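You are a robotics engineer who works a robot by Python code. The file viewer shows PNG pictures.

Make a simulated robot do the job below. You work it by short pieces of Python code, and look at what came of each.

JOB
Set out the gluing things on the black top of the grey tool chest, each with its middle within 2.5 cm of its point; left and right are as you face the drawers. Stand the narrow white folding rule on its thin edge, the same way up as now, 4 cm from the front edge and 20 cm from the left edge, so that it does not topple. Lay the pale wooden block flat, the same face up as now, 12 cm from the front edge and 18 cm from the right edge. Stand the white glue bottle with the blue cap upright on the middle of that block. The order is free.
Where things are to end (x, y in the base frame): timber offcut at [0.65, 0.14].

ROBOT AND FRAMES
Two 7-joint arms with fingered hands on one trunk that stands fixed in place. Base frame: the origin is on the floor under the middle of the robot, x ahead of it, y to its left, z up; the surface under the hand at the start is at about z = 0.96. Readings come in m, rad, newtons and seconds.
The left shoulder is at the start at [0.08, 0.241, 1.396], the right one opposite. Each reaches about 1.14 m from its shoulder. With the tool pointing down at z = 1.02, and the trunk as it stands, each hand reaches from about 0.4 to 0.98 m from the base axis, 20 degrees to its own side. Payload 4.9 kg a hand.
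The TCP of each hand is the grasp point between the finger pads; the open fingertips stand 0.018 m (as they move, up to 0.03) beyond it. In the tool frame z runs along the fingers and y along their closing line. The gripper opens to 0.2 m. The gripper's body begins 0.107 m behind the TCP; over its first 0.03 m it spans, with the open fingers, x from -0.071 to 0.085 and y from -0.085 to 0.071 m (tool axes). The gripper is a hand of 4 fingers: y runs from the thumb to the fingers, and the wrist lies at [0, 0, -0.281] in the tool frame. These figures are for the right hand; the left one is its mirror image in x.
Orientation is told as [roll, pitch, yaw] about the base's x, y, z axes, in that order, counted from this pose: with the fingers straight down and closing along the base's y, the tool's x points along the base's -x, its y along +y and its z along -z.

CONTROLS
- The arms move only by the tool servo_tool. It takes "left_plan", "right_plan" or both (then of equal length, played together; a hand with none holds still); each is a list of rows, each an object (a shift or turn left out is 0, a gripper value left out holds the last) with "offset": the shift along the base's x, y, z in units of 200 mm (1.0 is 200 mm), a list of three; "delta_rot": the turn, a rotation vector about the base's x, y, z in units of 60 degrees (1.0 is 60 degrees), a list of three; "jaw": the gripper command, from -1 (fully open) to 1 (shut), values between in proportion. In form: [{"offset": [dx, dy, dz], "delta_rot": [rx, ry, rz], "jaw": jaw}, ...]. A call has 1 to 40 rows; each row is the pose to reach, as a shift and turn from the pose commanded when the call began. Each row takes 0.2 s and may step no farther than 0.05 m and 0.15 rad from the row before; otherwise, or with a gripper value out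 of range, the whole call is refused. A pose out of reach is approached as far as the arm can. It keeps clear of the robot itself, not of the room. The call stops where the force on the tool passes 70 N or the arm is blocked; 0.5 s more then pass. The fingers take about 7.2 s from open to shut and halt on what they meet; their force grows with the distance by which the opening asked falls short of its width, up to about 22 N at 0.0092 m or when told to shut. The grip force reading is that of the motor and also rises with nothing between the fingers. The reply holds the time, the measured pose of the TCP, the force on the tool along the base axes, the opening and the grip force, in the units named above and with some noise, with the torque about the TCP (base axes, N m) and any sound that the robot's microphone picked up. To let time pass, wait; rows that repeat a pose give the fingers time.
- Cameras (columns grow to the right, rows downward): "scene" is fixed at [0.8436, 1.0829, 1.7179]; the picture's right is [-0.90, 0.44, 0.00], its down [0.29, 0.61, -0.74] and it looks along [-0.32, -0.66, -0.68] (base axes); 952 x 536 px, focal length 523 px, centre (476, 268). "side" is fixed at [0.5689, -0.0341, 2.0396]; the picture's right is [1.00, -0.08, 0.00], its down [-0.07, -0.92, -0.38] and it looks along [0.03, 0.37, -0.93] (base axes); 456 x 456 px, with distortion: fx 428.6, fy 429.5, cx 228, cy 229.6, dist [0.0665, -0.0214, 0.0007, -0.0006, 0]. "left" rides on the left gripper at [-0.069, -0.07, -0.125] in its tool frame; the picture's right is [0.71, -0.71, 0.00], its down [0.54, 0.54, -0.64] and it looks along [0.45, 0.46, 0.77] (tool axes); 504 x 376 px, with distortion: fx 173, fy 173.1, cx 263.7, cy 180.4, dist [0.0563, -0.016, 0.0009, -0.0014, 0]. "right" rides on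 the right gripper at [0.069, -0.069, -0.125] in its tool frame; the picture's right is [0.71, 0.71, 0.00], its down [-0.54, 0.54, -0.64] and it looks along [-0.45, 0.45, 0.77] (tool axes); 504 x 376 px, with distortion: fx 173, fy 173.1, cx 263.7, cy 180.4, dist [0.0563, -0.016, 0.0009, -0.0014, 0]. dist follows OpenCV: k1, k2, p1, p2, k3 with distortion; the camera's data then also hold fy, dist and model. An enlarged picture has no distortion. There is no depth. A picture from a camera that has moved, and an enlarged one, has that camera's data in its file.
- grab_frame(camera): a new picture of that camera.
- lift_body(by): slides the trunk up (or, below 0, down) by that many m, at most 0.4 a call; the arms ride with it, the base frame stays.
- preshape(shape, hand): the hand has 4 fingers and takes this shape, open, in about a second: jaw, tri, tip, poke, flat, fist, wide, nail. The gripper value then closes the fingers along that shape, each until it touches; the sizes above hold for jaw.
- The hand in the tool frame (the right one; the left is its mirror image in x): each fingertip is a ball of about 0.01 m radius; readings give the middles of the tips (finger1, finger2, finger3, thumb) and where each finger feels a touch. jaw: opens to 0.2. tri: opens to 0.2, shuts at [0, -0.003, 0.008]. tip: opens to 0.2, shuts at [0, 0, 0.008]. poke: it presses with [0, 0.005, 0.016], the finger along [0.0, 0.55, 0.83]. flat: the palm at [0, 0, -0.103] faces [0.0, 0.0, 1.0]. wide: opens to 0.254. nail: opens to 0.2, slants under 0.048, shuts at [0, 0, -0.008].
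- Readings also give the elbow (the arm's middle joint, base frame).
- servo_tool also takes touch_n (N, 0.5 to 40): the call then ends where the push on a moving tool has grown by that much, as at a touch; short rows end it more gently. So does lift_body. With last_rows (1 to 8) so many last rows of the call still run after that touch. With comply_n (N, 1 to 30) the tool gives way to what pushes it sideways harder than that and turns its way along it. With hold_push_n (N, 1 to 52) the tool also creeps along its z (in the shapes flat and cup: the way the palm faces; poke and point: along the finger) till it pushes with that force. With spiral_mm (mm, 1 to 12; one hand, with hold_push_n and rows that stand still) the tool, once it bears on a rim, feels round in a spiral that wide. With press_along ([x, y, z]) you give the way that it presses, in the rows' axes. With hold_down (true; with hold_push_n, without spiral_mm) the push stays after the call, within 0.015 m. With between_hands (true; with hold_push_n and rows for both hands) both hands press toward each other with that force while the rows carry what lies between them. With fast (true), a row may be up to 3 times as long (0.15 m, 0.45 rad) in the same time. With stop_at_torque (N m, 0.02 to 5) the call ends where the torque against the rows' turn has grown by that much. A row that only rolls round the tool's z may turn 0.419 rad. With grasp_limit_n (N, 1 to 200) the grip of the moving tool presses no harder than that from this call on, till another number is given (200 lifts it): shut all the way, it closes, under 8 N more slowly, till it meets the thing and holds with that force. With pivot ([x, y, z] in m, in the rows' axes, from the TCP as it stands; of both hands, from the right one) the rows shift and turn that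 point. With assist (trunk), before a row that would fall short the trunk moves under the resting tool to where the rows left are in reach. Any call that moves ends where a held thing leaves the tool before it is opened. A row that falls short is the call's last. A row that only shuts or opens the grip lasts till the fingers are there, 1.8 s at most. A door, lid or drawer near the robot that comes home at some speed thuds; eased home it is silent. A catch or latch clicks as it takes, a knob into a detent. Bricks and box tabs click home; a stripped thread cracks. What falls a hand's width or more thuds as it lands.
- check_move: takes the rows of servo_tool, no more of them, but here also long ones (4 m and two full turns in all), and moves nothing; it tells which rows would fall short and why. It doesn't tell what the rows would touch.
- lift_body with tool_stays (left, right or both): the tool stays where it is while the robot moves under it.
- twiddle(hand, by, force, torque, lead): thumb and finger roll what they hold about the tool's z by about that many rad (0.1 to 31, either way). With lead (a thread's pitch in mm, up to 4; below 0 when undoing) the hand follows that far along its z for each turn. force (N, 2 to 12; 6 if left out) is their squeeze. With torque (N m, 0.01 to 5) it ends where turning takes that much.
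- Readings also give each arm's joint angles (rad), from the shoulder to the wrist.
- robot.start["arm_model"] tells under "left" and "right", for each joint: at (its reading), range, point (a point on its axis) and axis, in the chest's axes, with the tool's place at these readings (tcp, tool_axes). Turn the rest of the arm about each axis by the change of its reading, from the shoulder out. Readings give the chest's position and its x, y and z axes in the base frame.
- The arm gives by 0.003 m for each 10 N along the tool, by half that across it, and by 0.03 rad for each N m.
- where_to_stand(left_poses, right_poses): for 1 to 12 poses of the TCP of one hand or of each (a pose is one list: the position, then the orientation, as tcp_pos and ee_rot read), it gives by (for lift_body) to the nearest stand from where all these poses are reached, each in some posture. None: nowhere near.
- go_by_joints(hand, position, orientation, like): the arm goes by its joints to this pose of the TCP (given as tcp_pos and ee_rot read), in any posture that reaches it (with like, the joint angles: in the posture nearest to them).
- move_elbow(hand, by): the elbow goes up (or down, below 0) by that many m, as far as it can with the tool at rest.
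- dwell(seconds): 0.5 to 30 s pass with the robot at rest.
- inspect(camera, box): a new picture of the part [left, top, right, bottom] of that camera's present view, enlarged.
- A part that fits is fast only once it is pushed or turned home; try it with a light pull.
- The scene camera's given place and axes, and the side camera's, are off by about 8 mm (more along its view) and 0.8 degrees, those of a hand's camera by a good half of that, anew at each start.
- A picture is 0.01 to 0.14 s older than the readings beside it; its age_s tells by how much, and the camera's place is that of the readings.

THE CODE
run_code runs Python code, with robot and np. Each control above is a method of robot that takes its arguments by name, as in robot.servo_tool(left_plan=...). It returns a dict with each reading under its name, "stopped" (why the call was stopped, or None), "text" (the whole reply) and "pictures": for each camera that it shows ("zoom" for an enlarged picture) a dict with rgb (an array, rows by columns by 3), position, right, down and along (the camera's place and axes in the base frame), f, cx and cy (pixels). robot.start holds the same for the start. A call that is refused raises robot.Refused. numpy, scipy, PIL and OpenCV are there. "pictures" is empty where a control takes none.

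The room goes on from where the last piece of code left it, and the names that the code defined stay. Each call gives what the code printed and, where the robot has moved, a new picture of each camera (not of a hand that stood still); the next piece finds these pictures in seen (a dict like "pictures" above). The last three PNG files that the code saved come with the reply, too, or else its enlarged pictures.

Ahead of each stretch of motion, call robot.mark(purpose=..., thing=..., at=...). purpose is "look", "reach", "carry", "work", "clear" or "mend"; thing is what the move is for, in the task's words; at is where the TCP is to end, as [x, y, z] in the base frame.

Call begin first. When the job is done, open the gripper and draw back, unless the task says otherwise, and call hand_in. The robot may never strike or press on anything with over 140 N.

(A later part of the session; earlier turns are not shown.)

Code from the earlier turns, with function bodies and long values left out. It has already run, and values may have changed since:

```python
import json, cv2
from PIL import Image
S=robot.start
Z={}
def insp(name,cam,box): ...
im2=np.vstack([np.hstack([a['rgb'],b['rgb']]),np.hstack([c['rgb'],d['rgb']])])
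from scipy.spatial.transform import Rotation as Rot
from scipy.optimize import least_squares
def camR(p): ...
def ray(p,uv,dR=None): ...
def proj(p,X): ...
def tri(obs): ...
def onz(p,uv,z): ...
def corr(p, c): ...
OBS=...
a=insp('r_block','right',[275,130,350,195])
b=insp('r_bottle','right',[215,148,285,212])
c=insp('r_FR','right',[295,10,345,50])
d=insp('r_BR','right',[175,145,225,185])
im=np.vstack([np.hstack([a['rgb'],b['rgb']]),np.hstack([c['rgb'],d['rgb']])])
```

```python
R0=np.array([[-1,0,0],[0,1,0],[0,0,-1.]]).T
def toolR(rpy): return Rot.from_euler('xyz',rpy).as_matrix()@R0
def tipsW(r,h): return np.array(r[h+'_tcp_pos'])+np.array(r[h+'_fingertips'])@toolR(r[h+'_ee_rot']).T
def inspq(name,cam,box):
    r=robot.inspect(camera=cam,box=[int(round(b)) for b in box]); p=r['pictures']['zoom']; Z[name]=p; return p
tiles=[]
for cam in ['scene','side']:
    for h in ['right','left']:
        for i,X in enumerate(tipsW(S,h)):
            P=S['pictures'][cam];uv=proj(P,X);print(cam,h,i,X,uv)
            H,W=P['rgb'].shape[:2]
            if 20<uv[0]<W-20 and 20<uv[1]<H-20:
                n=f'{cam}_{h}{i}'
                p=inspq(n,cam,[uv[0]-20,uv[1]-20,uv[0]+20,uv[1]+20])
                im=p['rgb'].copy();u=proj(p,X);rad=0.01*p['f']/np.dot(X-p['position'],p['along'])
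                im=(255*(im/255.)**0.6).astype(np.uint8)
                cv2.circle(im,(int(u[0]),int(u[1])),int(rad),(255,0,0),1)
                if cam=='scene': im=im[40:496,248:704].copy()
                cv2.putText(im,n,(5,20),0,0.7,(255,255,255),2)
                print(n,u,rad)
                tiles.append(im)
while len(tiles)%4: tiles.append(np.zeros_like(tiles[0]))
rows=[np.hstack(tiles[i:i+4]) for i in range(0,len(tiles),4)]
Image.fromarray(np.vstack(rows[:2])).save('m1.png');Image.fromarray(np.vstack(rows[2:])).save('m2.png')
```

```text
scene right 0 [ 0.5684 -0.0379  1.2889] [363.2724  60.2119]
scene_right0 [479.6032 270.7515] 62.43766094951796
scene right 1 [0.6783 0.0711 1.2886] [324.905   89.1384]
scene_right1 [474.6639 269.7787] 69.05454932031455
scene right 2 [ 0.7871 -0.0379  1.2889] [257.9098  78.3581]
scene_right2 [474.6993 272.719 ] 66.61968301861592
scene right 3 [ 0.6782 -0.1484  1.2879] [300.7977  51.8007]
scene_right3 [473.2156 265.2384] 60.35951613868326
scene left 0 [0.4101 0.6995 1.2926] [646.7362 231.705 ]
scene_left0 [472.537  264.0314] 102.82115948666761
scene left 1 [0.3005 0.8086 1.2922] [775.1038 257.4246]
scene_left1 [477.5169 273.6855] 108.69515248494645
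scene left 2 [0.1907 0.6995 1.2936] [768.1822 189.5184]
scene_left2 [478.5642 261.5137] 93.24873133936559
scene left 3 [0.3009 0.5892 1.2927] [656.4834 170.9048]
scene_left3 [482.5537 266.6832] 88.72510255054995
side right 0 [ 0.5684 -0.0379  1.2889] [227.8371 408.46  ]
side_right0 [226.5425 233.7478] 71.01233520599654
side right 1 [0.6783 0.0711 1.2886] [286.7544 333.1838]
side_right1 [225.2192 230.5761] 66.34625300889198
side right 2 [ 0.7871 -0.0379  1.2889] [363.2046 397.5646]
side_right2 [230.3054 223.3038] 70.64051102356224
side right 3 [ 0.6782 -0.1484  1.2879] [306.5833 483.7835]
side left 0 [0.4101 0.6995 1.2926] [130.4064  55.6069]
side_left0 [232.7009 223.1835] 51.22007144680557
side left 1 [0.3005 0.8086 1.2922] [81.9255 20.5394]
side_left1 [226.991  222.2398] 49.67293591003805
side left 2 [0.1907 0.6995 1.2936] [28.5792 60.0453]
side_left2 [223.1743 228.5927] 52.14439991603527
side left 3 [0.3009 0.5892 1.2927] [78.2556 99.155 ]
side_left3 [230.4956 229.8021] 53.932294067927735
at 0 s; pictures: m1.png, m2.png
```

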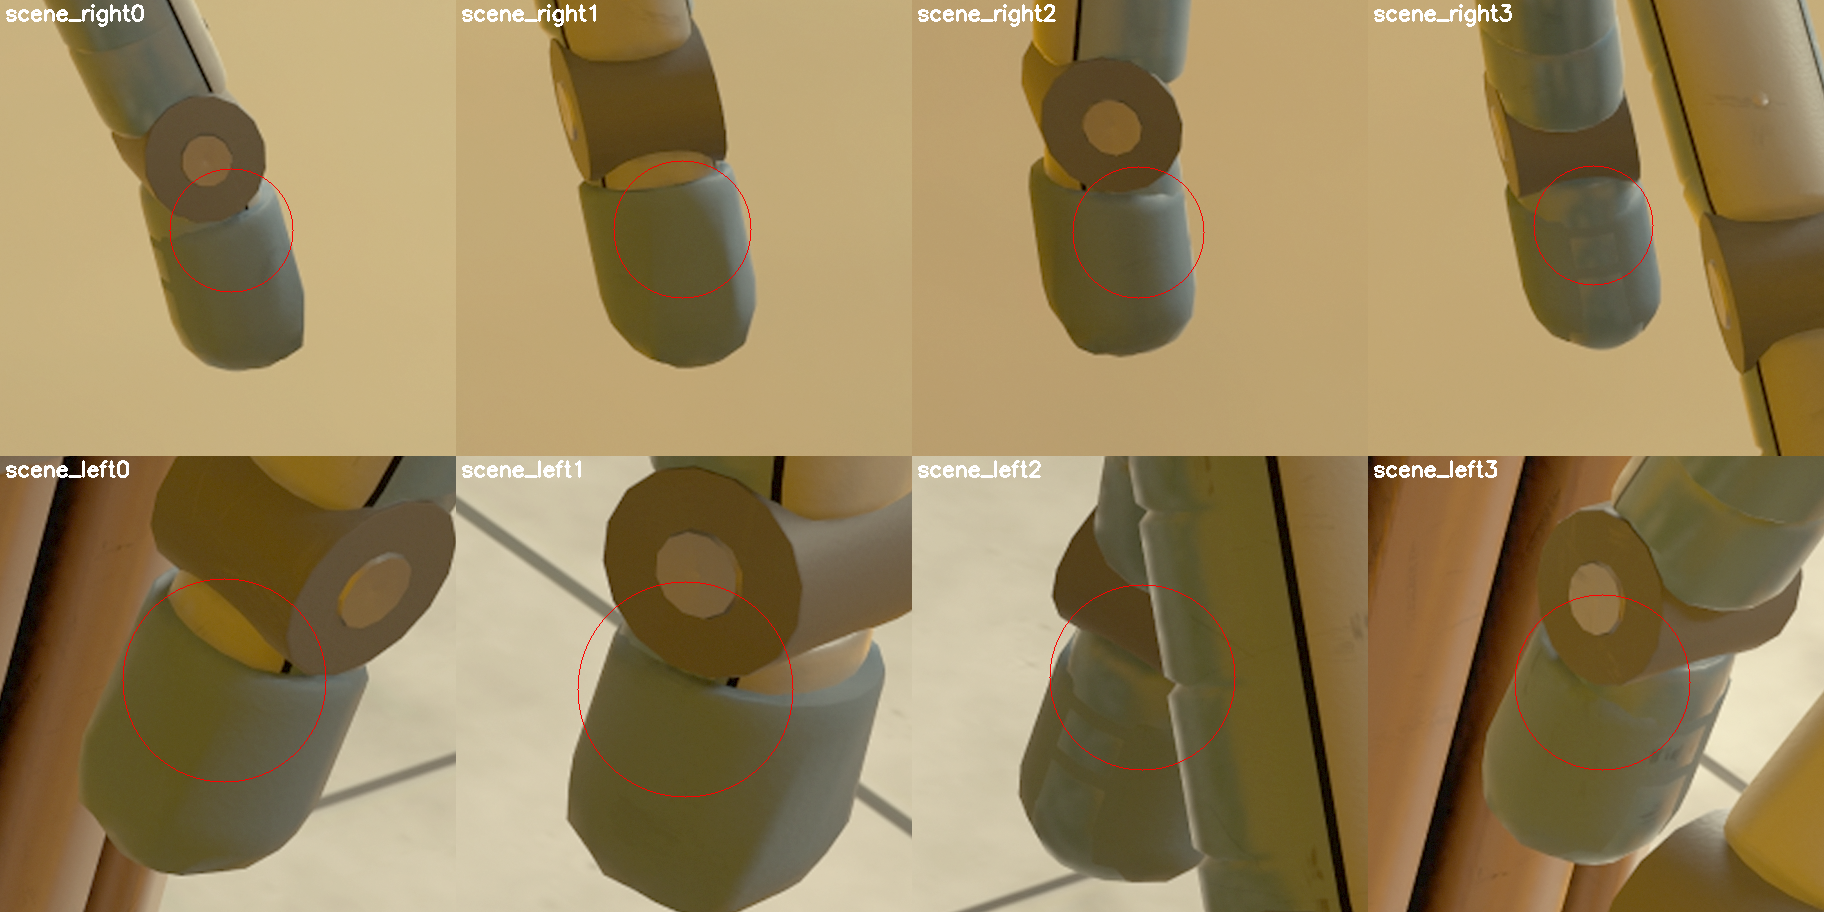

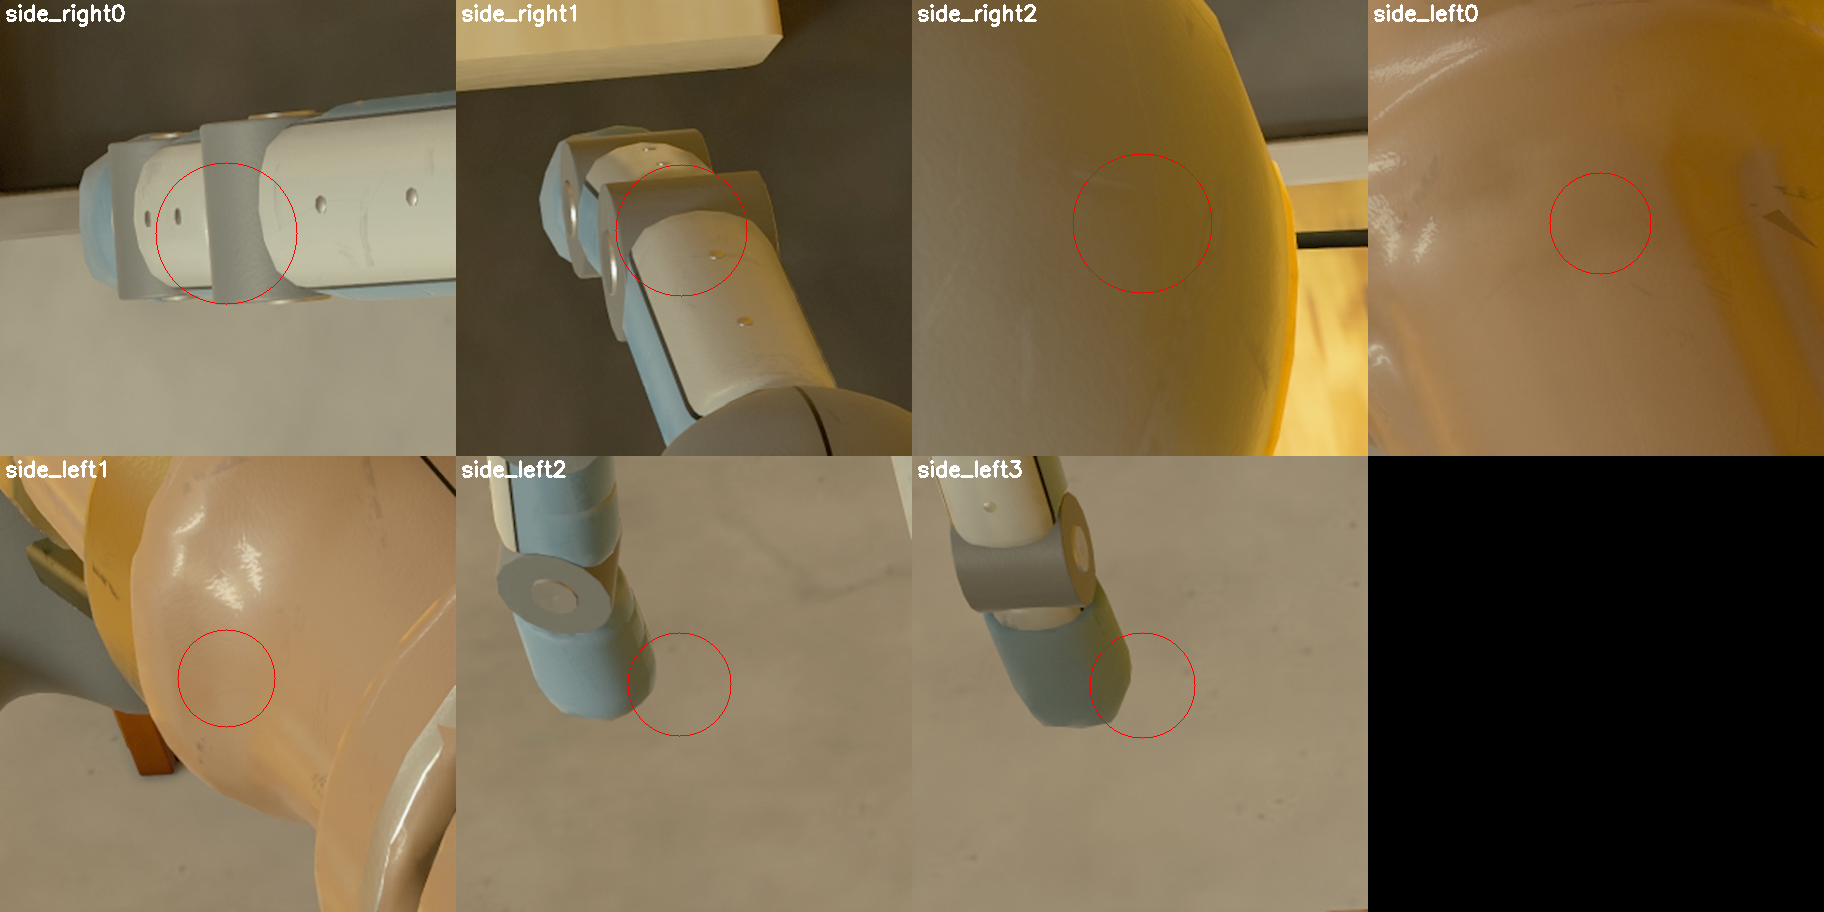

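```python
KN=[]
tr,tl=tipsW(S,'right'),tipsW(S,'left')
for n,uv,X in [('scene_right0',(238,304),tr[0]),('scene_right1',(226,294),tr[1]),('scene_right2',(208,285),tr[2]),('scene_right3',(226,285),tr[3]),
 ('scene_left0',(195,311),tl[0]),('scene_left1',(242,342),tl[1]),('scene_left2',(213,328),tl[2]),('scene_left3',(217,315),tl[3])]:
    KN.append((n,(uv[0]+248,uv[1]+40),X))
KN+=[('side_right0',(156,219),tr[0]),('side_right1',(156,196),tr[1]),('side_left2',(141,206),tl[2]),('side_left3',(161,215),tl[3])]
OBS['FR'][2]=('r_FR',(233,188));OBS['BR'][2]=('r_BR',(221,183));OBS['tip'][2]=('r_bottle',(222,333))
OBS['bBR'][2]=('r_block',(111,188));OBS['bFR'].append(('r_block',(259,74)));OBS['bFL'][2]=('r_block',(411,248));OBS['bBL'][2]=('r_block',(273,335))
OBS['mFR']=[('sc_FR',(454,303))];OBS['mBR']=[('sc_BR',(491,299)),('si_BR',(215,209)),('r_BR',(240,171))]
OBS['mFL']=[('si_FL',(229,229))];OBS['mBL']=[('si_BL',(214,256))]
def camof(n):
    if n.startswith('sc'):return 0
    if n.startswith('si'):return 1
    if n.startswith('r'):return 2
    return 3
def BA(extra=None):
    global C,PT
    names=list(OBS)
    X0=[]
    for k in names:
        o=OBS[k]
        X0.append(tri([(Z[n],uv) for n,uv in o])[0] if len(o)>1 else onz(Z[o[0][0]],o[0][1],0.955))
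    x0=np.concatenate([np.zeros(24),np.ravel(X0)])
    def res(x,verbose=False):
        c=x[:24].reshape(4,6);P=dict(zip(names,x[24:].reshape(-1,3)));r=[]
        for i in range(4):
            s=1 if i<2 else 0.55
            r+=list(c[i,:3]/(0.009*s))+list(c[i,3:]/(np.array([.005,.005,.009])*s))
        for k in names:
            for n,uv in OBS[k]:
                p=corr(Z[n],c[camof(n)]);dist=np.dot(P[k]-p['position'],p['along'])
                e=(proj(p,P[k])-uv)/p['f']*dist
                r+=list(e/0.0006)
                if verbose and np.abs(e).max()>0.001:print(k,n,e)
        for n,uv,X in KN:
            p=corr(Z[n],c[camof(n)]);dist=np.dot(X-p['position'],p['along'])
            e=(proj(p,X)-uv)/p['f']*dist;r+=list(e/0.0013)
            if verbose:print(n,e)
        for k in ['FR','BL','BR']: r.append((P[k][2]-P['FL'][2])/0.0003); r.append((P['m'+k][2]-P['mFL'][2])/0.0003)
        for k in ['FL','FR','BL','BR']: r+=list((P[k][:2]-P['m'+k][:2])/0.0005)
        for k in ['bFR','bBL','bBR']: r.append((P[k][2]-P['bFL'][2])/0.0005)
        for k in ['r10b','r210a','r210b','rivet']: r.append((P[k][2]-P['r10a'][2])/0.0005)
        if extra: r+=extra(P)
        return np.array(r)
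    s=least_squares(res,x0);res(s.x,True)
    C=s.x[:24].reshape(4,6);PT=dict(zip(names,s.x[24:].reshape(-1,3)))
    cov=np.linalg.inv(s.jac.T@s.jac);sd=np.sqrt(np.diag(cov))[24:].reshape(-1,3)
    print(s.cost);print(C)
    for k,e in zip(names,sd):print(k,PT[k],e)
BA()
def cz(n): return corr(Z[n],C[camof(n)])
```

```text
BR r_BR [0.001  0.0007]
bFR sc_block [ 0.0012 -0.0003]
bFR si_block [0.0012 0.0003]
mBR r_BR [-0.0012 -0.001 ]
scene_right0 [-0.0015  0.0001]
scene_right1 [-0.0012 -0.0008]
scene_right2 [ 0.0013 -0.0004]
scene_right3 [-0.0005  0.0009]
scene_left0 [ 0.0019 -0.0001]
scene_left1 [-0.0018 -0.0005]
scene_left2 [0.0002 0.0006]
scene_left3 [0.0006 0.001 ]
side_right0 [-0.0002 -0.0012]
side_right1 [-0.0004  0.0018]
side_left2 [0.0007 0.0001]
side_left3 [-0.0008 -0.0009]
37.4345566292433
[[ 0.0183  0.0075 -0.0111 -0.0028  0.0064  0.0051]
 [ 0.0009  0.0109  0.0003  0.0027  0.0037 -0.0007]
 [ 0.0027  0.0014 -0.0011  0.0007  0.0005  0.0012]
 [-0.     -0.     -0.     -0.      0.     -0.    ]]
FL [0.5339 0.6326 0.9692] [0.0008 0.0008 0.0011]
FR [ 0.5341 -0.0325  0.9692] [0.0008 0.0012 0.0011]
BL [0.9787 0.6327 0.9693] [0.0012 0.001  0.0011]
BR [ 0.9782 -0.0319  0.9692] [0.001  0.0014 0.0011]
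tip [0.8656 0.0852 1.1346] [0.0007 0.001  0.0009]
bBR [0.7611 0.1464 0.9973] [0.0007 0.001  0.001 ]
bFR [0.6719 0.146  0.997 ] [0.0007 0.001  0.001 ]
bFL [0.6725 0.2872 0.9972] [0.0007 0.0009 0.001 ]
bBL [0.7609 0.2876 0.9976] [0.0007 0.0009 0.001 ]
r10a [0.5785 0.4228 0.9936] [0.0007 0.0008 0.001 ]
r10b [0.5923 0.4148 0.9935] [0.0007 0.0008 0.001 ]
r210a [0.6957 0.6267 0.9936] [0.0009 0.0009 0.001 ]
r210b [0.7094 0.6181 0.9936] [0.0009 0.0009 0.001 ]
rivet [0.5908 0.4289 0.9937] [0.0007 0.0008 0.001 ]
mFR [ 0.5343 -0.0325  0.9584] [0.0008 0.0012 0.0012]
mBR [ 0.9777 -0.031   0.9585] [0.001  0.0014 0.0012]
mFL [0.5343 0.6326 0.9584] [0.0009 0.0009 0.0012]
mBL [0.9784 0.6326 0.9583] [0.0012 0.0011 0.0012]
at 0 s; pictures: none, as the robot has not moved
```

```python
ZM=0.9585
def ring(c,a,b,yaw,z,n=2.0):
    t=np.linspace(0,2*np.pi,73);x=a*np.sign(np.cos(t))*np.abs(np.cos(t))**(2/n);y=b*np.sign(np.sin(t))*np.abs(np.sin(t))**(2/n)
    return np.stack([c[0]+x*np.cos(yaw)-y*np.sin(yaw),c[1]+x*np.sin(yaw)+y*np.cos(yaw),np.full_like(t,z)],1)
def draw(p,curves,sc=1,g=0.75):
    im=(255*(p['rgb']/255.)**g).astype(np.uint8)
    im=cv2.resize(im,None,fx=sc,fy=sc,interpolation=cv2.INTER_CUBIC)
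    for cv in curves:
        u=np.array([proj(p,X) for X in cv])*sc
        cv2.polylines(im,[np.round(u*16).astype(np.int32)],False,(0,255,0),1,cv2.LINE_AA,4)
    return im
bc=PT['tip'][:2]
yaw=np.radians(-25)
cur=[ring(bc,0.022,0.033,yaw,ZM+h) for h in (0.005,0.09,0.11)]+[ring(bc,0.016,0.016,0,ZM+h) for h in (0.137,0.152)]
a=draw(cz('sc_bottle'),cur,1.7)[:900,450:1100];b=draw(cz('si_bottle'),cur,2)[:900,200:750];c=draw(cz('r_bottle'),cur,2.4)[:900,300:850]
Image.fromarray(np.hstack([a,b,c])).save('m1.png')
def rows_to(h,cur_pos,pos,dyaw=0):
    return [{'offset':list((np.array(pos)-cur_pos)/0.2),'delta_rot':[0,0,dyaw/60]}]
for h,pos,dy in [('right',[0.7166,0.2168,0.985],0),('right',[0.8656,0.0852,1.055],-25),('right',[0.8656,0.0852,1.18],-25),('left',[0.8656,0.0852,1.18],-25),('left',[0.644,0.5206,0.99],60),('left',[0.568,0.44,0.99],90),('left',[0.644,0.5206,0.99],15),('left',[0.568,0.44,0.99],45),('left',[0.644,0.5206,0.99],-120),('left',[0.568,0.44,0.99],-90)]:
    r=robot.check_move(**{h+'_plan':rows_to(h,np.array(S[h+'_tcp_pos']),pos,dy)});print(h,pos,dy,r['text'])
```

```text
right [0.7166, 0.2168, 0.985] 0 every row is in reach
right fingertips at the last pose, as now bent (base frame): [[0.606, 0.216, 0.977], [0.715, 0.325, 0.978], [0.824, 0.216, 0.978], [0.714, 0.106, 0.978]]
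right [0.8656, 0.0852, 1.055] -25 every row is in reach
right fingertips at the last pose, as now bent (base frame): [[0.765, 0.131, 1.047], [0.91, 0.183, 1.048], [0.962, 0.038, 1.048], [0.817, -0.015, 1.048]]
right [0.8656, 0.0852, 1.18] -25 every row is in reach
right fingertips at the last pose, as now bent (base frame): [[0.765, 0.131, 1.172], [0.91, 0.183, 1.173], [0.962, 0.038, 1.173], [0.817, -0.015, 1.173]]
left [0.8656, 0.0852, 1.18] -25 left hand would fall short: row 1 (row 1: the arm would meet the other arm; short by 0.061 m and 0.017 rad; another posture of the arm reaches the last pose; with assist the robot looks for a place from which the rows are in reach)
left fingertips at the last pose, as now bent (base frame): [[0.965, 0.038, 1.173], [0.912, 0.184, 1.173], [0.766, 0.131, 1.173], [0.819, -0.015, 1.173]]
left [0.644, 0.5206, 0.99] 60 every row is in reach
left fingertips at the last pose, as now bent (base frame): [[0.699, 0.615, 0.983], [0.549, 0.575, 0.983], [0.589, 0.424, 0.983], [0.739, 0.465, 0.983]]
left [0.568, 0.44, 0.99] 90 every row is in reach
left fingertips at the last pose, as now bent (base frame): [[0.568, 0.549, 0.983], [0.458, 0.439, 0.983], [0.568, 0.329, 0.983], [0.678, 0.439, 0.983]]
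left [0.644, 0.5206, 0.99] 15 every row is in reach
left fingertips at the last pose, as now bent (base frame): [[0.75, 0.548, 0.983], [0.615, 0.626, 0.983], [0.538, 0.491, 0.983], [0.672, 0.413, 0.983]]
left [0.568, 0.44, 0.99] 45 every row is in reach
left fingertips at the last pose, as now bent (base frame): [[0.646, 0.517, 0.983], [0.49, 0.517, 0.983], [0.49, 0.361, 0.983], [0.646, 0.361, 0.983]]
left [0.644, 0.5206, 0.99] -120 every row is in reach
left fingertips at the last pose, as now bent (base frame): [[0.589, 0.424, 0.983], [0.739, 0.465, 0.983], [0.699, 0.615, 0.983], [0.549, 0.575, 0.983]]
left [0.568, 0.44, 0.99] -90 every row is in reach
left fingertips at the last pose, as now bent (base frame): [[0.568, 0.329, 0.983], [0.678, 0.439, 0.983], [0.568, 0.549, 0.983], [0.458, 0.439, 0.983]]
at 0 s; pictures: scene, side, m1.png
```

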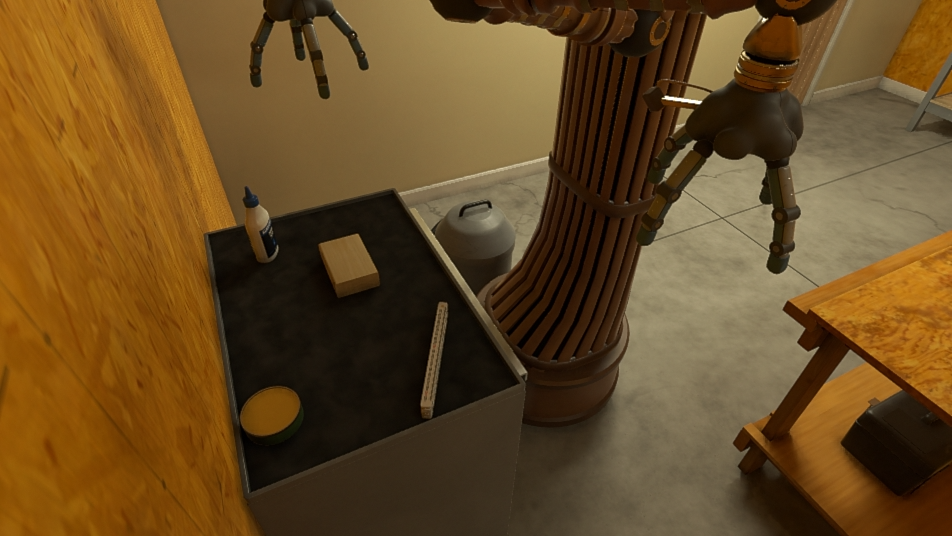

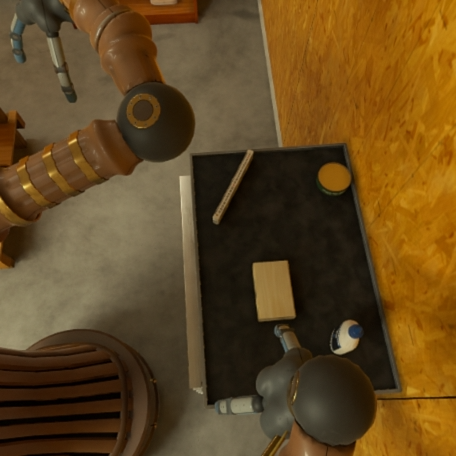

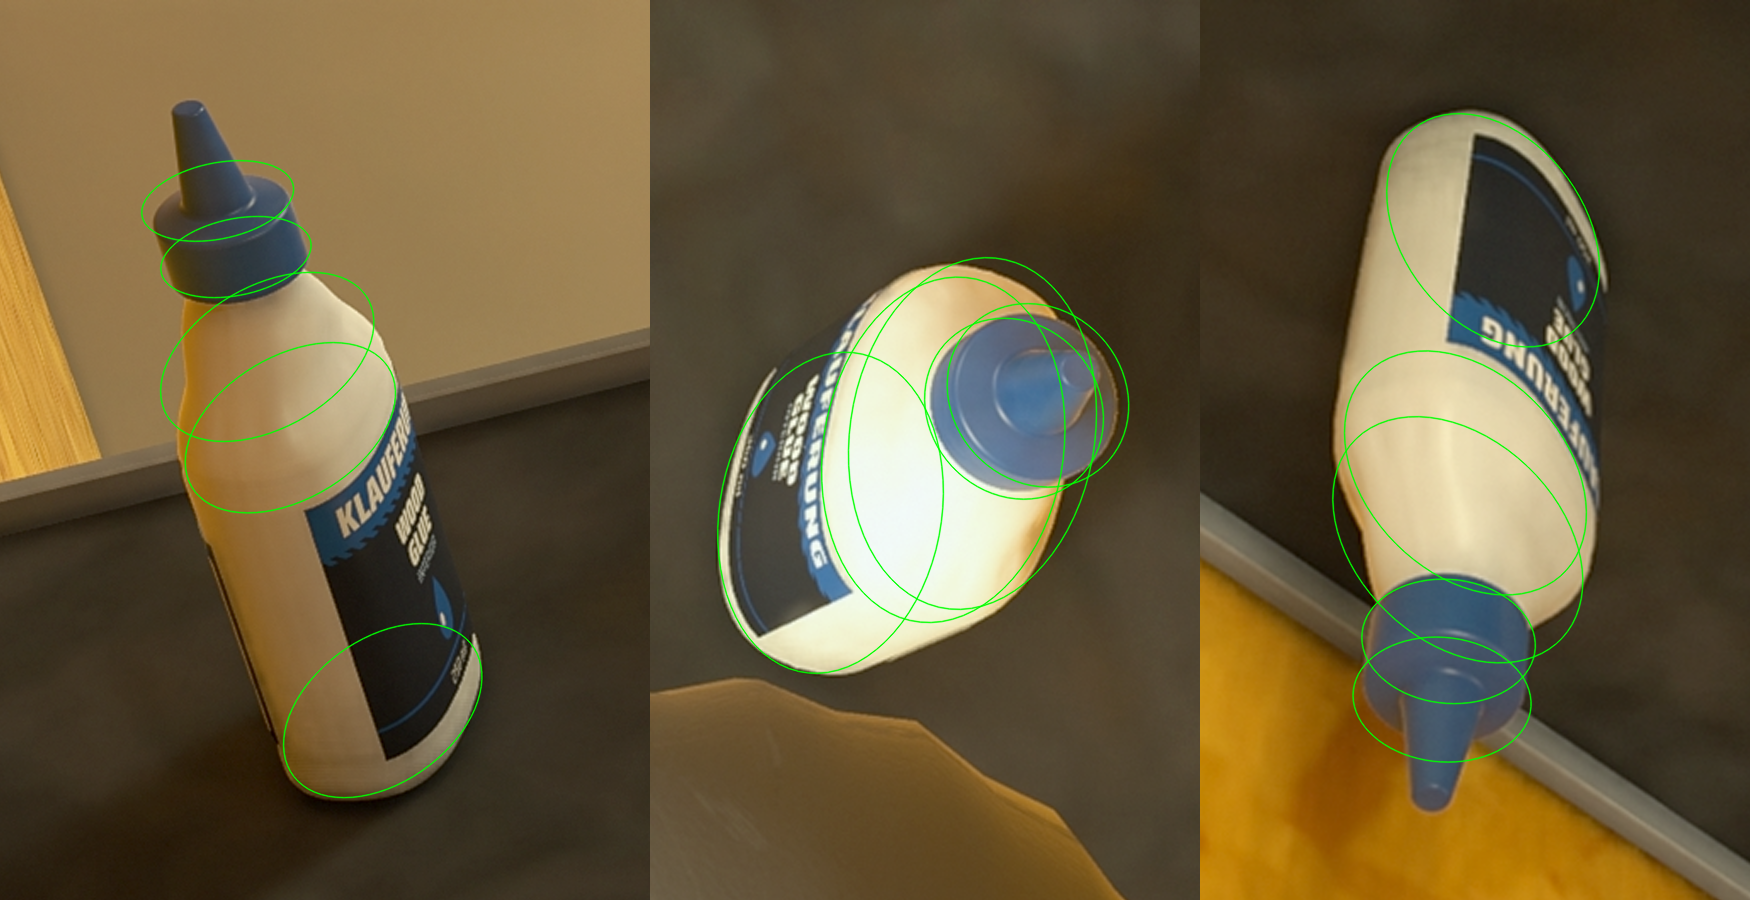

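```python
lo,_=tri([(cz('r_bottle'),(239,56)),(cz('si_bottle'),(154,318))]);hi,_=tri([(cz('r_bottle'),(228,142)),(cz('si_bottle'),(201,297))])
lo2=onz(cz('sc_bottle'),(492,447),lo[2]);hi2=onz(cz('sc_bottle'),(444,300),hi[2])
print(lo,hi,lo2,hi2,[np.degrees(np.arctan2(-(b-a)[0],(b-a)[1])) for a,b in ((lo,lo2),(hi,hi2))])
LAST=dict(S)
def jw(g): return float(np.clip(1-g/0.1,-1,1))
def bez(P,t):
    P=[np.array(p,float) for p in P]
    while len(P)>1: P=[(1-t)*a+t*b for a,b in zip(P[:-1],P[1:])]
    return P[0]
def mkrows(h,ctrl,yaw=None,gap=None,n=None,step=0.032,turn=(0,1),rpy=None):
    p0=np.array(LAST[h+'_tcp_pos']);Rc=Rot.from_euler('xyz',LAST[h+'_ee_rot'])
    pts=np.array([bez([p0]+list(ctrl),t) for t in np.linspace(0,1,401)])
    s=np.r_[0,np.cumsum(np.linalg.norm(np.diff(pts,axis=0),axis=1))]
    if yaw is not None: rpy=[0,0,np.radians(yaw)]
    rv=np.zeros(3) if rpy is None else (Rot.from_euler('xyz',rpy)*Rc.inv()).as_rotvec()
    if n is None: n=int(max(3,np.ceil(1.5*s[-1]/step),np.ceil(1.5*np.linalg.norm(rv)/0.12/(turn[1]-turn[0]))))
    rows=[]
    for i in range(1,n+1):
        u=i/n;u=u*u*(3-2*u)
        p=np.array([np.interp(u*s[-1],s,pts[:,k]) for k in range(3)])
        w=np.clip((u-turn[0])/(turn[1]-turn[0]),0,1)
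        row={'offset':[float(v) for v in (p-p0)/0.2],'delta_rot':[float(v) for v in rv*w/np.radians(60)]}
        if gap is not None: row['jaw']=jw(gap(u) if callable(gap) else gap)
        rows.append(row)
    return rows
def show(r,h):
    print('t',r['time'],'stopped',r['stopped'])
    for l in r['text'].split('\n'):
        o='left' if h=='right' else 'right'
        if not l.startswith(o+'_') and not l.startswith('chest axes') and not l.startswith('time'):print('  ',l)
def run(h,rows,**kw):
    r=robot.servo_tool(**{h+'_plan':rows},**kw);LAST.update(r);show(r,h);return r
BLK=np.array([0.7166,0.2168])
g=[BLK[0],BLK[1],0.994]
rows=mkrows('right',[[BLK[0],BLK[1],1.22],[BLK[0],BLK[1],1.15],g],yaw=0,gap=0.17)
print(len(rows),robot.check_move(right_plan=rows)['text'])
robot.mark(purpose='reach',thing='pale wooden block',at=[float(v) for v in g])
r=run('right',rows)
```

```text
[0.8445 0.0612 0.9722] [0.844  0.0605 1.0467] [0.8679 0.1168 0.9722] [0.8678 0.117  1.0467] [np.float64(-22.82671705162807), np.float64(-22.862922213124683)]
21 every row is in reach
right fingertips at the last pose, as now bent (base frame): [[0.606, 0.216, 0.987], [0.715, 0.325, 0.986], [0.824, 0.216, 0.987], [0.715, 0.106, 0.987]]
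t 4.7 stopped None
   right_tcp_pos: [0.7166, 0.2177, 0.9936]
   right_ee_rot: [0.001, 0.003, -0.001]
   right_ft_force: [-1.2, 1.2, 1.3]
   right_torque: [0.04, 0.05, -0.02]
   right_finger_gap: 0.1712
   right_grasp_force: 0.1
   right_shape: jaw
   right_fingertips: [[0.0972, -0.0004, 0.0078], [0.0, 0.0961, 0.008], [-0.0951, -0.0001, 0.0081], [-0.0002, -0.0945, 0.0077]]
   right_touch: [[0.088, -0.0012, 0.008], [0.0018, 0.0884, 0.0084], -, -]
   right_joint angles: [-0.122, 1.438, -1.634, 1.04, 1.485, -1.447, -0.396]
   right_elbow: [0.5162, -0.1451, 1.3325]
   right joints allow a turn about the tool's z of: [3.491, -2.443]
   trunk travel left (down, up): [-0.414, 0.426]
   chest position: [0.008, 0.0045, 1.3929]
at 5 s; pictures: scene, right, side
```

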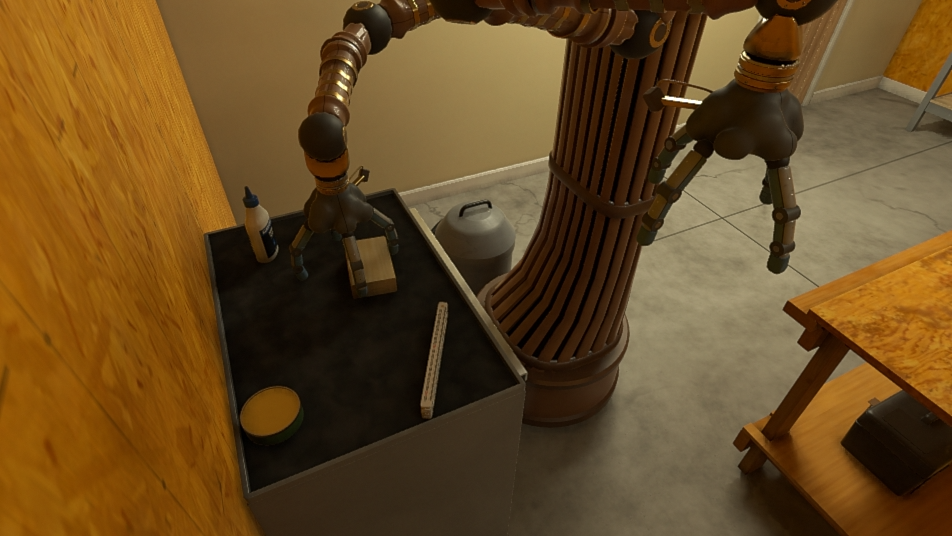

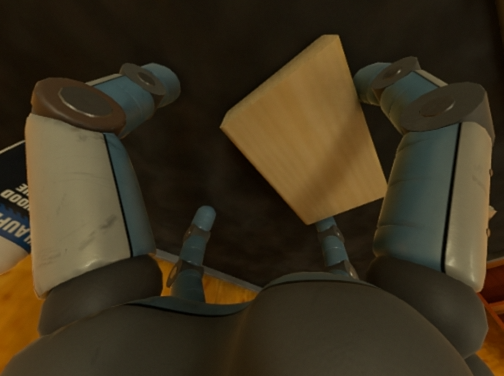

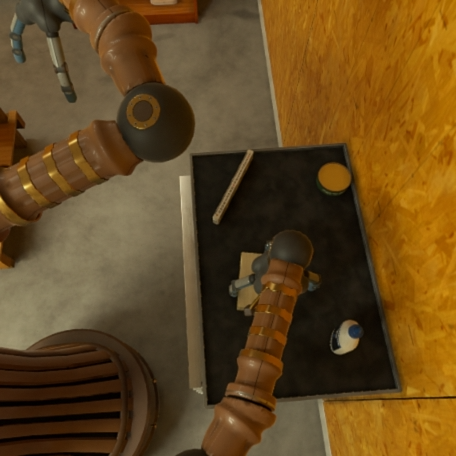

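```python
print(np.array([x['offset'] for x in rows])[-8:]*0.2+S['right_tcp_pos'],rows[-1])
a=inspq('r_b2','right',[200,20,410,240]);b=inspq('sc_b2','scene',[285,200,420,310]);c=inspq('si_b2','side',[215,235,325,335])
Image.fromarray(cv2.resize(a['rgb'],None,fx=2,fy=2,interpolation=cv2.INTER_CUBIC)).save('m1.png');Image.fromarray(b['rgb']).save('m2.png');Image.fromarray(cv2.resize(c['rgb'],None,fx=2,fy=2,interpolation=cv2.INTER_CUBIC)).save('m3.png')
```

```text
[[0.7157 0.2107 1.1097]
 [0.7162 0.2144 1.0827]
 [0.7165 0.216  1.058 ]
 [0.7166 0.2166 1.0365]
 [0.7166 0.2168 1.0188]
 [0.7166 0.2168 1.0054]
 [0.7166 0.2168 0.9969]
 [0.7166 0.2168 0.994 ]] {'offset': [0.1924999999999999, 1.2745, -1.5134999999999998], 'delta_rot': [-0.0009544520345671693, 0.0009554069641461037, 0.0009544520345671693], 'jaw': -0.7}
at 5 s; pictures: m1.png, m2.png, m3.png
```

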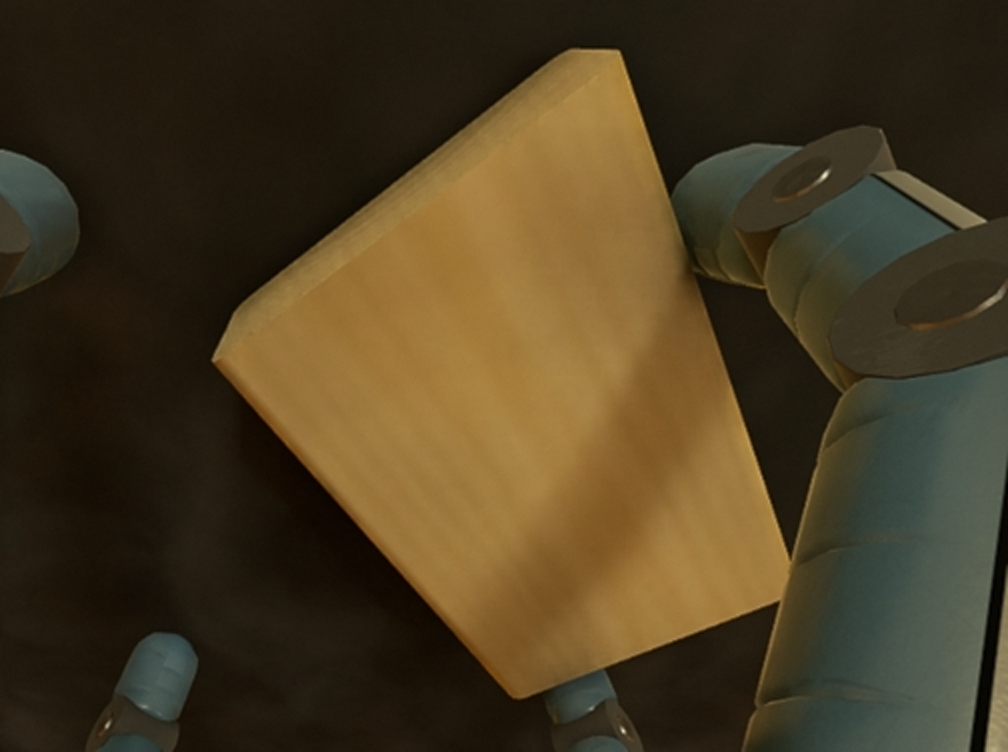

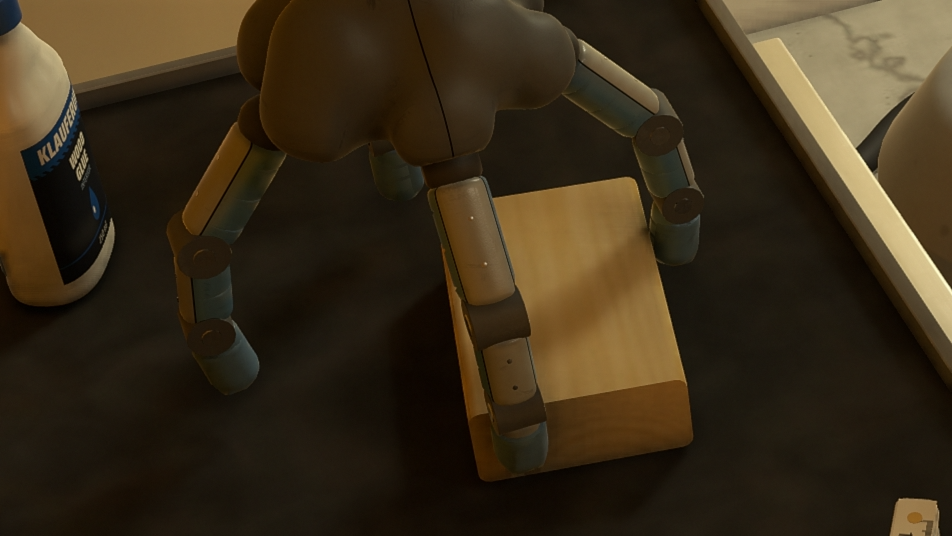

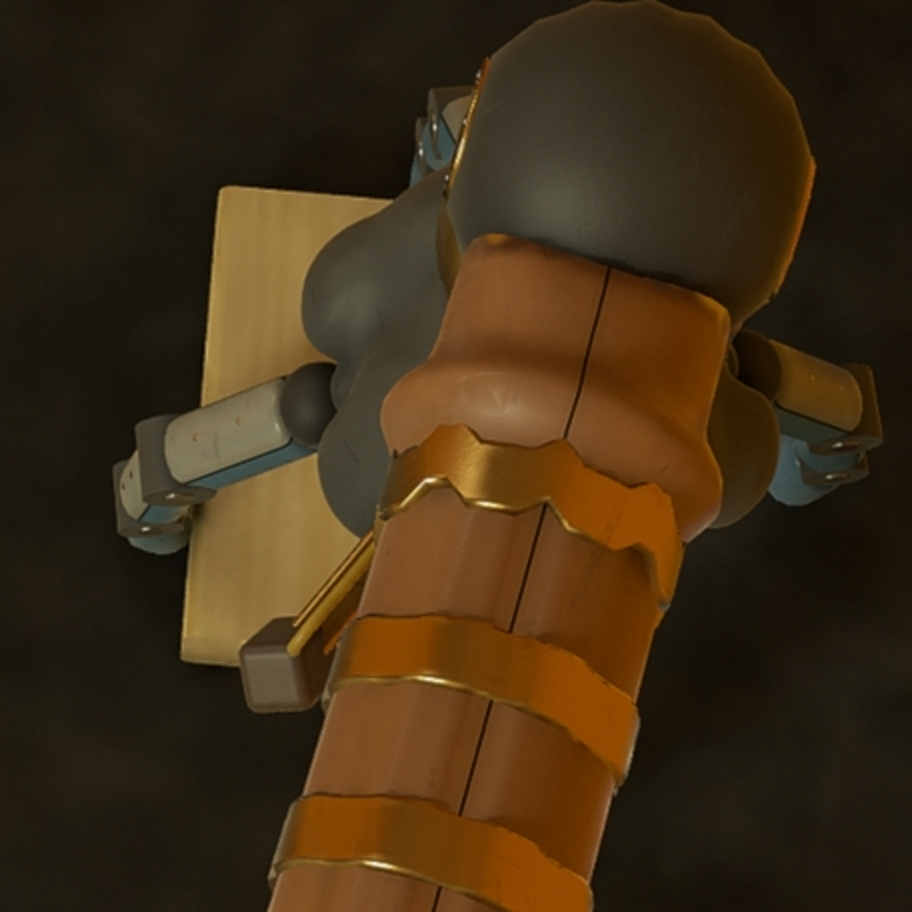

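```python
zt=0.9972
pr=cz('r_b2');ps=cz('sc_b2');pi=cz('si_b2')
cs={'FR':[onz(pr,(623/2,52/2),zt),onz(ps,(636,176),zt),onz(pi,(181/2,637/2),zt)],
'BR':[onz(pr,(214/2,363/2),zt)],
'BL':[onz(pr,(515/2,702/2),zt),onz(ps,(467,417),zt)],
'FL':[onz(ps,(687,379),zt),onz(pi,(219/2,184/2),zt)]}
for k,v in cs.items():print(k,v)
m={k:np.mean(v,0) for k,v in cs.items()}
cen=np.mean(list(m.values()),0);d=(m['FL']-m['FR'])+(m['BL']-m['BR']);by=np.degrees(np.arctan2(-d[0],d[1]))
print(cen,by)
```

```text
FR [array([0.6199, 0.1783, 0.9972]), array([0.6218, 0.18  , 0.9972]), array([0.6216, 0.1796, 0.9972])]
BR [array([0.7063, 0.1633, 0.9972])]
BL [array([0.7314, 0.3039, 0.9972]), array([0.7341, 0.3026, 0.9972])]
FL [array([0.6459, 0.3185, 0.9972]), array([0.6461, 0.319 , 0.9972])]
[0.6765 0.2412 0.9972] -10.42892408711362
at 5 s; pictures: none, as the robot has not moved
```

```python
g=[0.6768,0.2412,0.988]
robot.mark(purpose='mend',thing='pale wooden block',at=g)
r=run('right',mkrows('right',[g],yaw=-10.3,gap=0.17,n=6))
```

```text
t 7.2 stopped None
   right_tcp_pos: [0.6745, 0.2413, 0.9889]
   right_ee_rot: [-0.001, -0.007, -0.178]
   right_ft_force: [0.2, -0.1, -0.1]
   right_torque: [-0.02, 0.04, -0.01]
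   right_finger_gap: 0.1697
   right_grasp_force: 0.1
   right_shape: jaw
   right_fingertips: [[0.0941, 0.0002, 0.0092], [-0.0007, 0.0946, 0.0076], [-0.0951, -0.0001, 0.0081], [-0.0002, -0.0945, 0.0077]]
   right_joint angles: [-0.127, 1.429, -1.646, 1.148, 1.461, -1.442, -0.103]
   right_elbow: [0.5108, -0.1434, 1.3285]
   right joints allow a turn about the tool's z of: [3.142, -2.793]
   trunk travel left (down, up): [-0.414, 0.426]
   chest position: [0.0076, 0.0037, 1.3949]
at 7 s; pictures: scene, right, side
```

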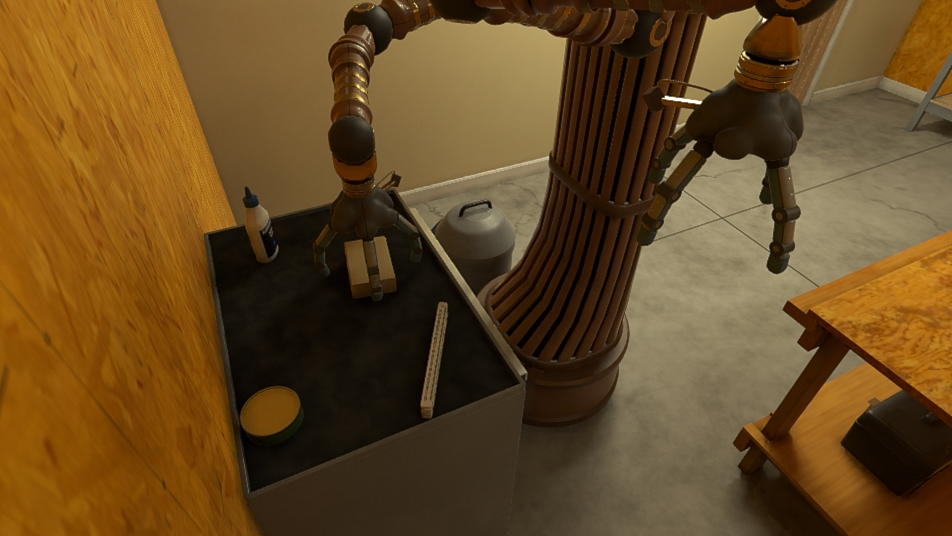

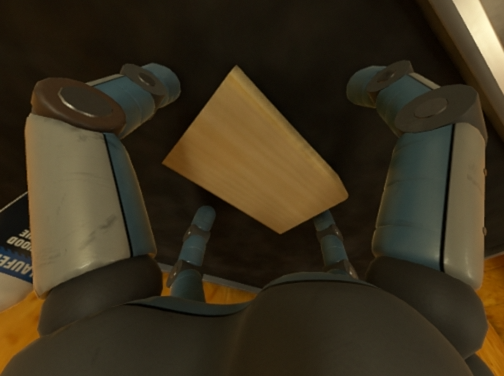

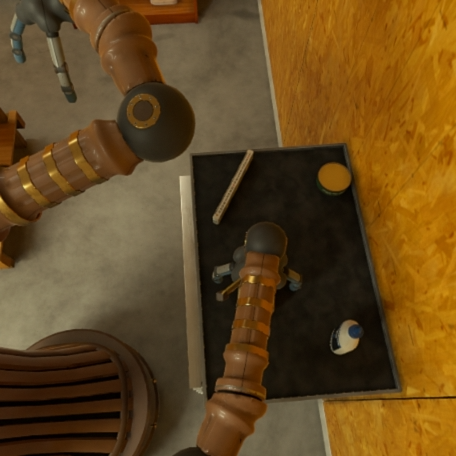

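```python
robot.mark(purpose='reach',thing='pale wooden block',at=[0.675,0.241,0.989])
r=run('right',[{'jaw':1.0}]*2)
```

```text
t 11.7 stopped None
   right_tcp_pos: [0.6747, 0.2413, 0.9884]
   right_ee_rot: [0.001, -0.007, -0.18]
   right_ft_force: [-1.2, -0.8, -0.1]
   right_mean force: [-0.14, 0.03, 0.04]
   right_torque: [0.03, -0.03, -0.01]
   right_finger_gap: 0.1154
   right_grasp_force: 21.5
   right_shape: jaw
   right_fingertips: [[0.0463, 0.0, 0.0081], [-0.0003, 0.0772, 0.0082], [-0.0553, -0.0006, 0.0085], [0.0001, -0.0757, 0.008]]
   right_touch: [[0.0406, 0.0014, 0.0085], [0.0006, 0.0708, 0.008], [-0.0481, 0.0004, 0.0081], [0.0004, -0.0689, 0.0079]]
   right_joint angles: [-0.127, 1.429, -1.646, 1.148, 1.461, -1.442, -0.101]
   right_elbow: [0.5124, -0.1423, 1.329]
   right joints allow a turn about the tool's z of: [3.142, -2.793]
   trunk travel left (down, up): [-0.414, 0.426]
   chest position: [0.0076, 0.0038, 1.3949]
at 12 s; pictures: scene, right, side
```

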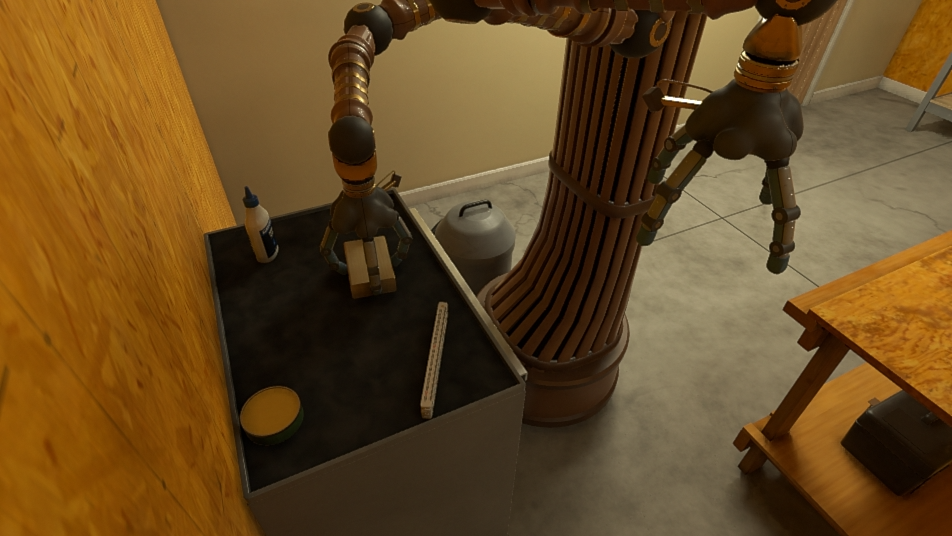

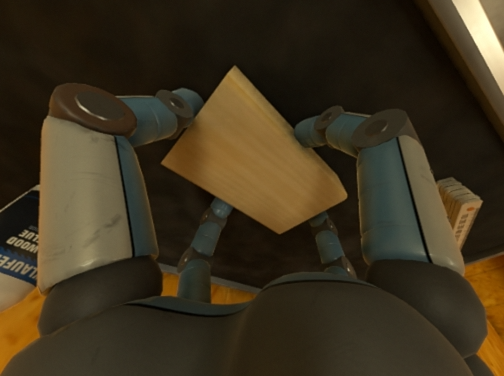

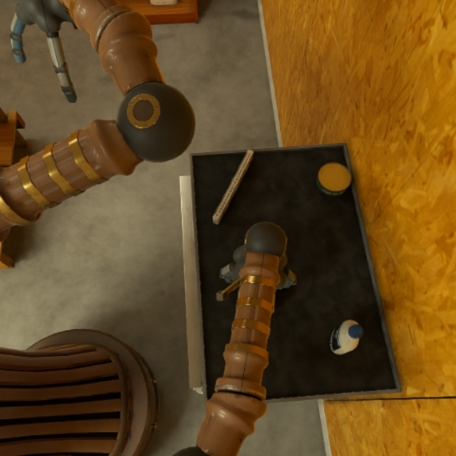

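```python
robot.mark(purpose='carry',thing='pale wooden block',at=[0.645,0.140,0.988])
p=LAST['right_tcp_pos']
rows=mkrows('right',[[p[0],p[1],1.04],[0.645,0.140,1.045],[0.645,0.140,0.997]],rpy=[0.001,-0.006,0],n=12,turn=(0.1,0.9))
r=run('right',rows)
```

```text
t 14.4 stopped None
   right_tcp_pos: [0.644, 0.1385, 0.9963]
   right_ee_rot: [-0.003, 0.0, -0.003]
   right_ft_force: [0.3, -0.3, -2.6]
   right_torque: [-0.01, 0.03, 0.01]
   right_finger_gap: 0.1153
   right_grasp_force: 21.9
   right_shape: jaw
   right_fingertips: [[0.0477, 0.0016, 0.0078], [-0.0003, 0.0772, 0.0082], [-0.0553, -0.0006, 0.0085], [0.0001, -0.0757, 0.008]]
   right_touch: [[0.0408, 0.001, 0.0077], [-0.0009, 0.0705, 0.0081], [-0.0478, -0.0002, 0.0083], [0.0003, -0.0689, 0.0079]]
   right_joint angles: [0.133, 1.435, -1.674, 1.51, 1.435, -1.463, -0.176]
   right_elbow: [0.5252, -0.2587, 1.3333]
   right joints allow a turn about the tool's z of: [3.491, -2.793]
   trunk travel left (down, up): [-0.414, 0.426]
   chest position: [0.0066, 0.0039, 1.3968]
at 14 s; pictures: scene, right, side
```

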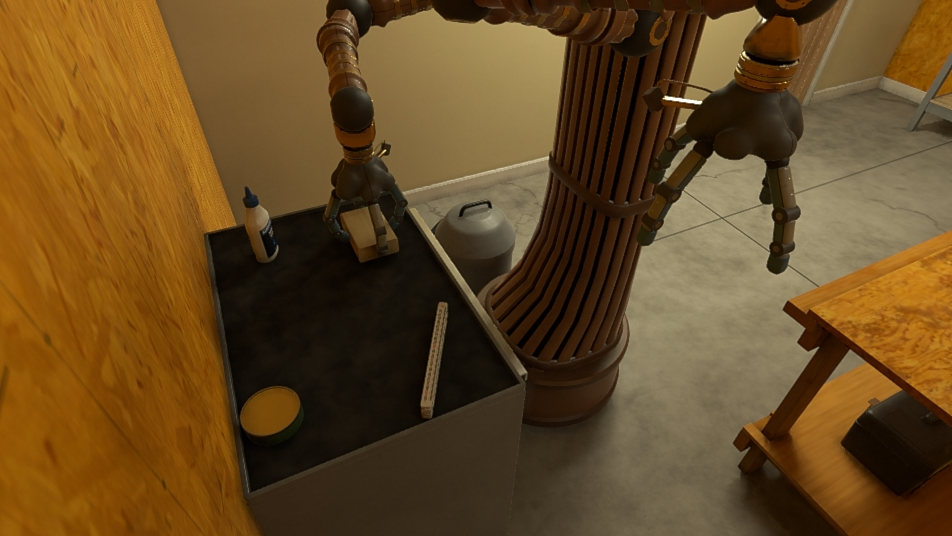

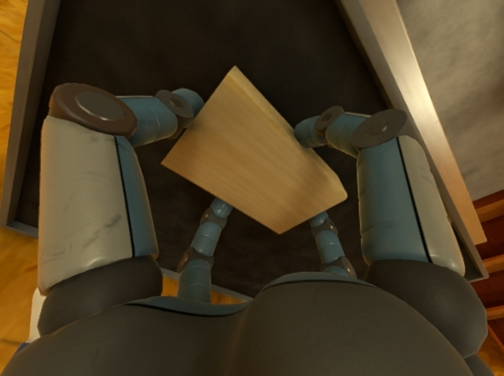

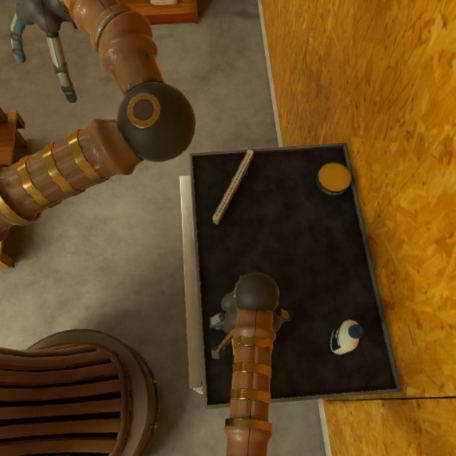

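```python
def down(h,d,step=0.002,**kw):
    n=int(round(d/step))
    return run(h,[{'offset':[0,0,-step*i/0.2]} for i in range(1,n+1)],**kw)
r=down('right',0.012,touch_n=3.0)
```

```text
t 16.2 stopped stopped in row 6 (right hand): the force on the tool changed by as much as was asked; the commanded pose now lies on the row's line, as far along as the tool got
   right_tcp_pos: [0.6455, 0.1403, 0.99]
   right_ee_rot: [-0.001, -0.002, -0.003]
   right_ft_force: [-0.7, 1.0, -1.1]
   right_torque: [0.12, -0.09, 0.06]
   right_finger_gap: 0.1155
   right_grasp_force: 21.2
   right_shape: jaw
   right_fingertips: [[0.0477, 0.0016, 0.0078], [-0.0003, 0.0772, 0.0082], [-0.0546, 0.0003, 0.0076], [0.0001, -0.0757, 0.008]]
   right_touch: [[0.0411, 0.0009, 0.0076], [-0.0006, 0.0709, 0.0076], [-0.0485, 0.0001, 0.0085], [0.0004, -0.0687, 0.0071]]
   right_joint angles: [0.129, 1.436, -1.691, 1.503, 1.436, -1.442, -0.178]
   right_elbow: [0.5232, -0.2574, 1.3317]
   right joints allow a turn about the tool's z of: [3.491, -2.793]
   trunk travel left (down, up): [-0.414, 0.426]
   chest position: [0.0066, 0.0024, 1.3953]
   stopped in row 6 (right hand): the force on the tool changed by as much as was asked; the commanded pose now lies on the row's line, as far along as the tool got
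at 16 s; pictures: scene, right, side
```

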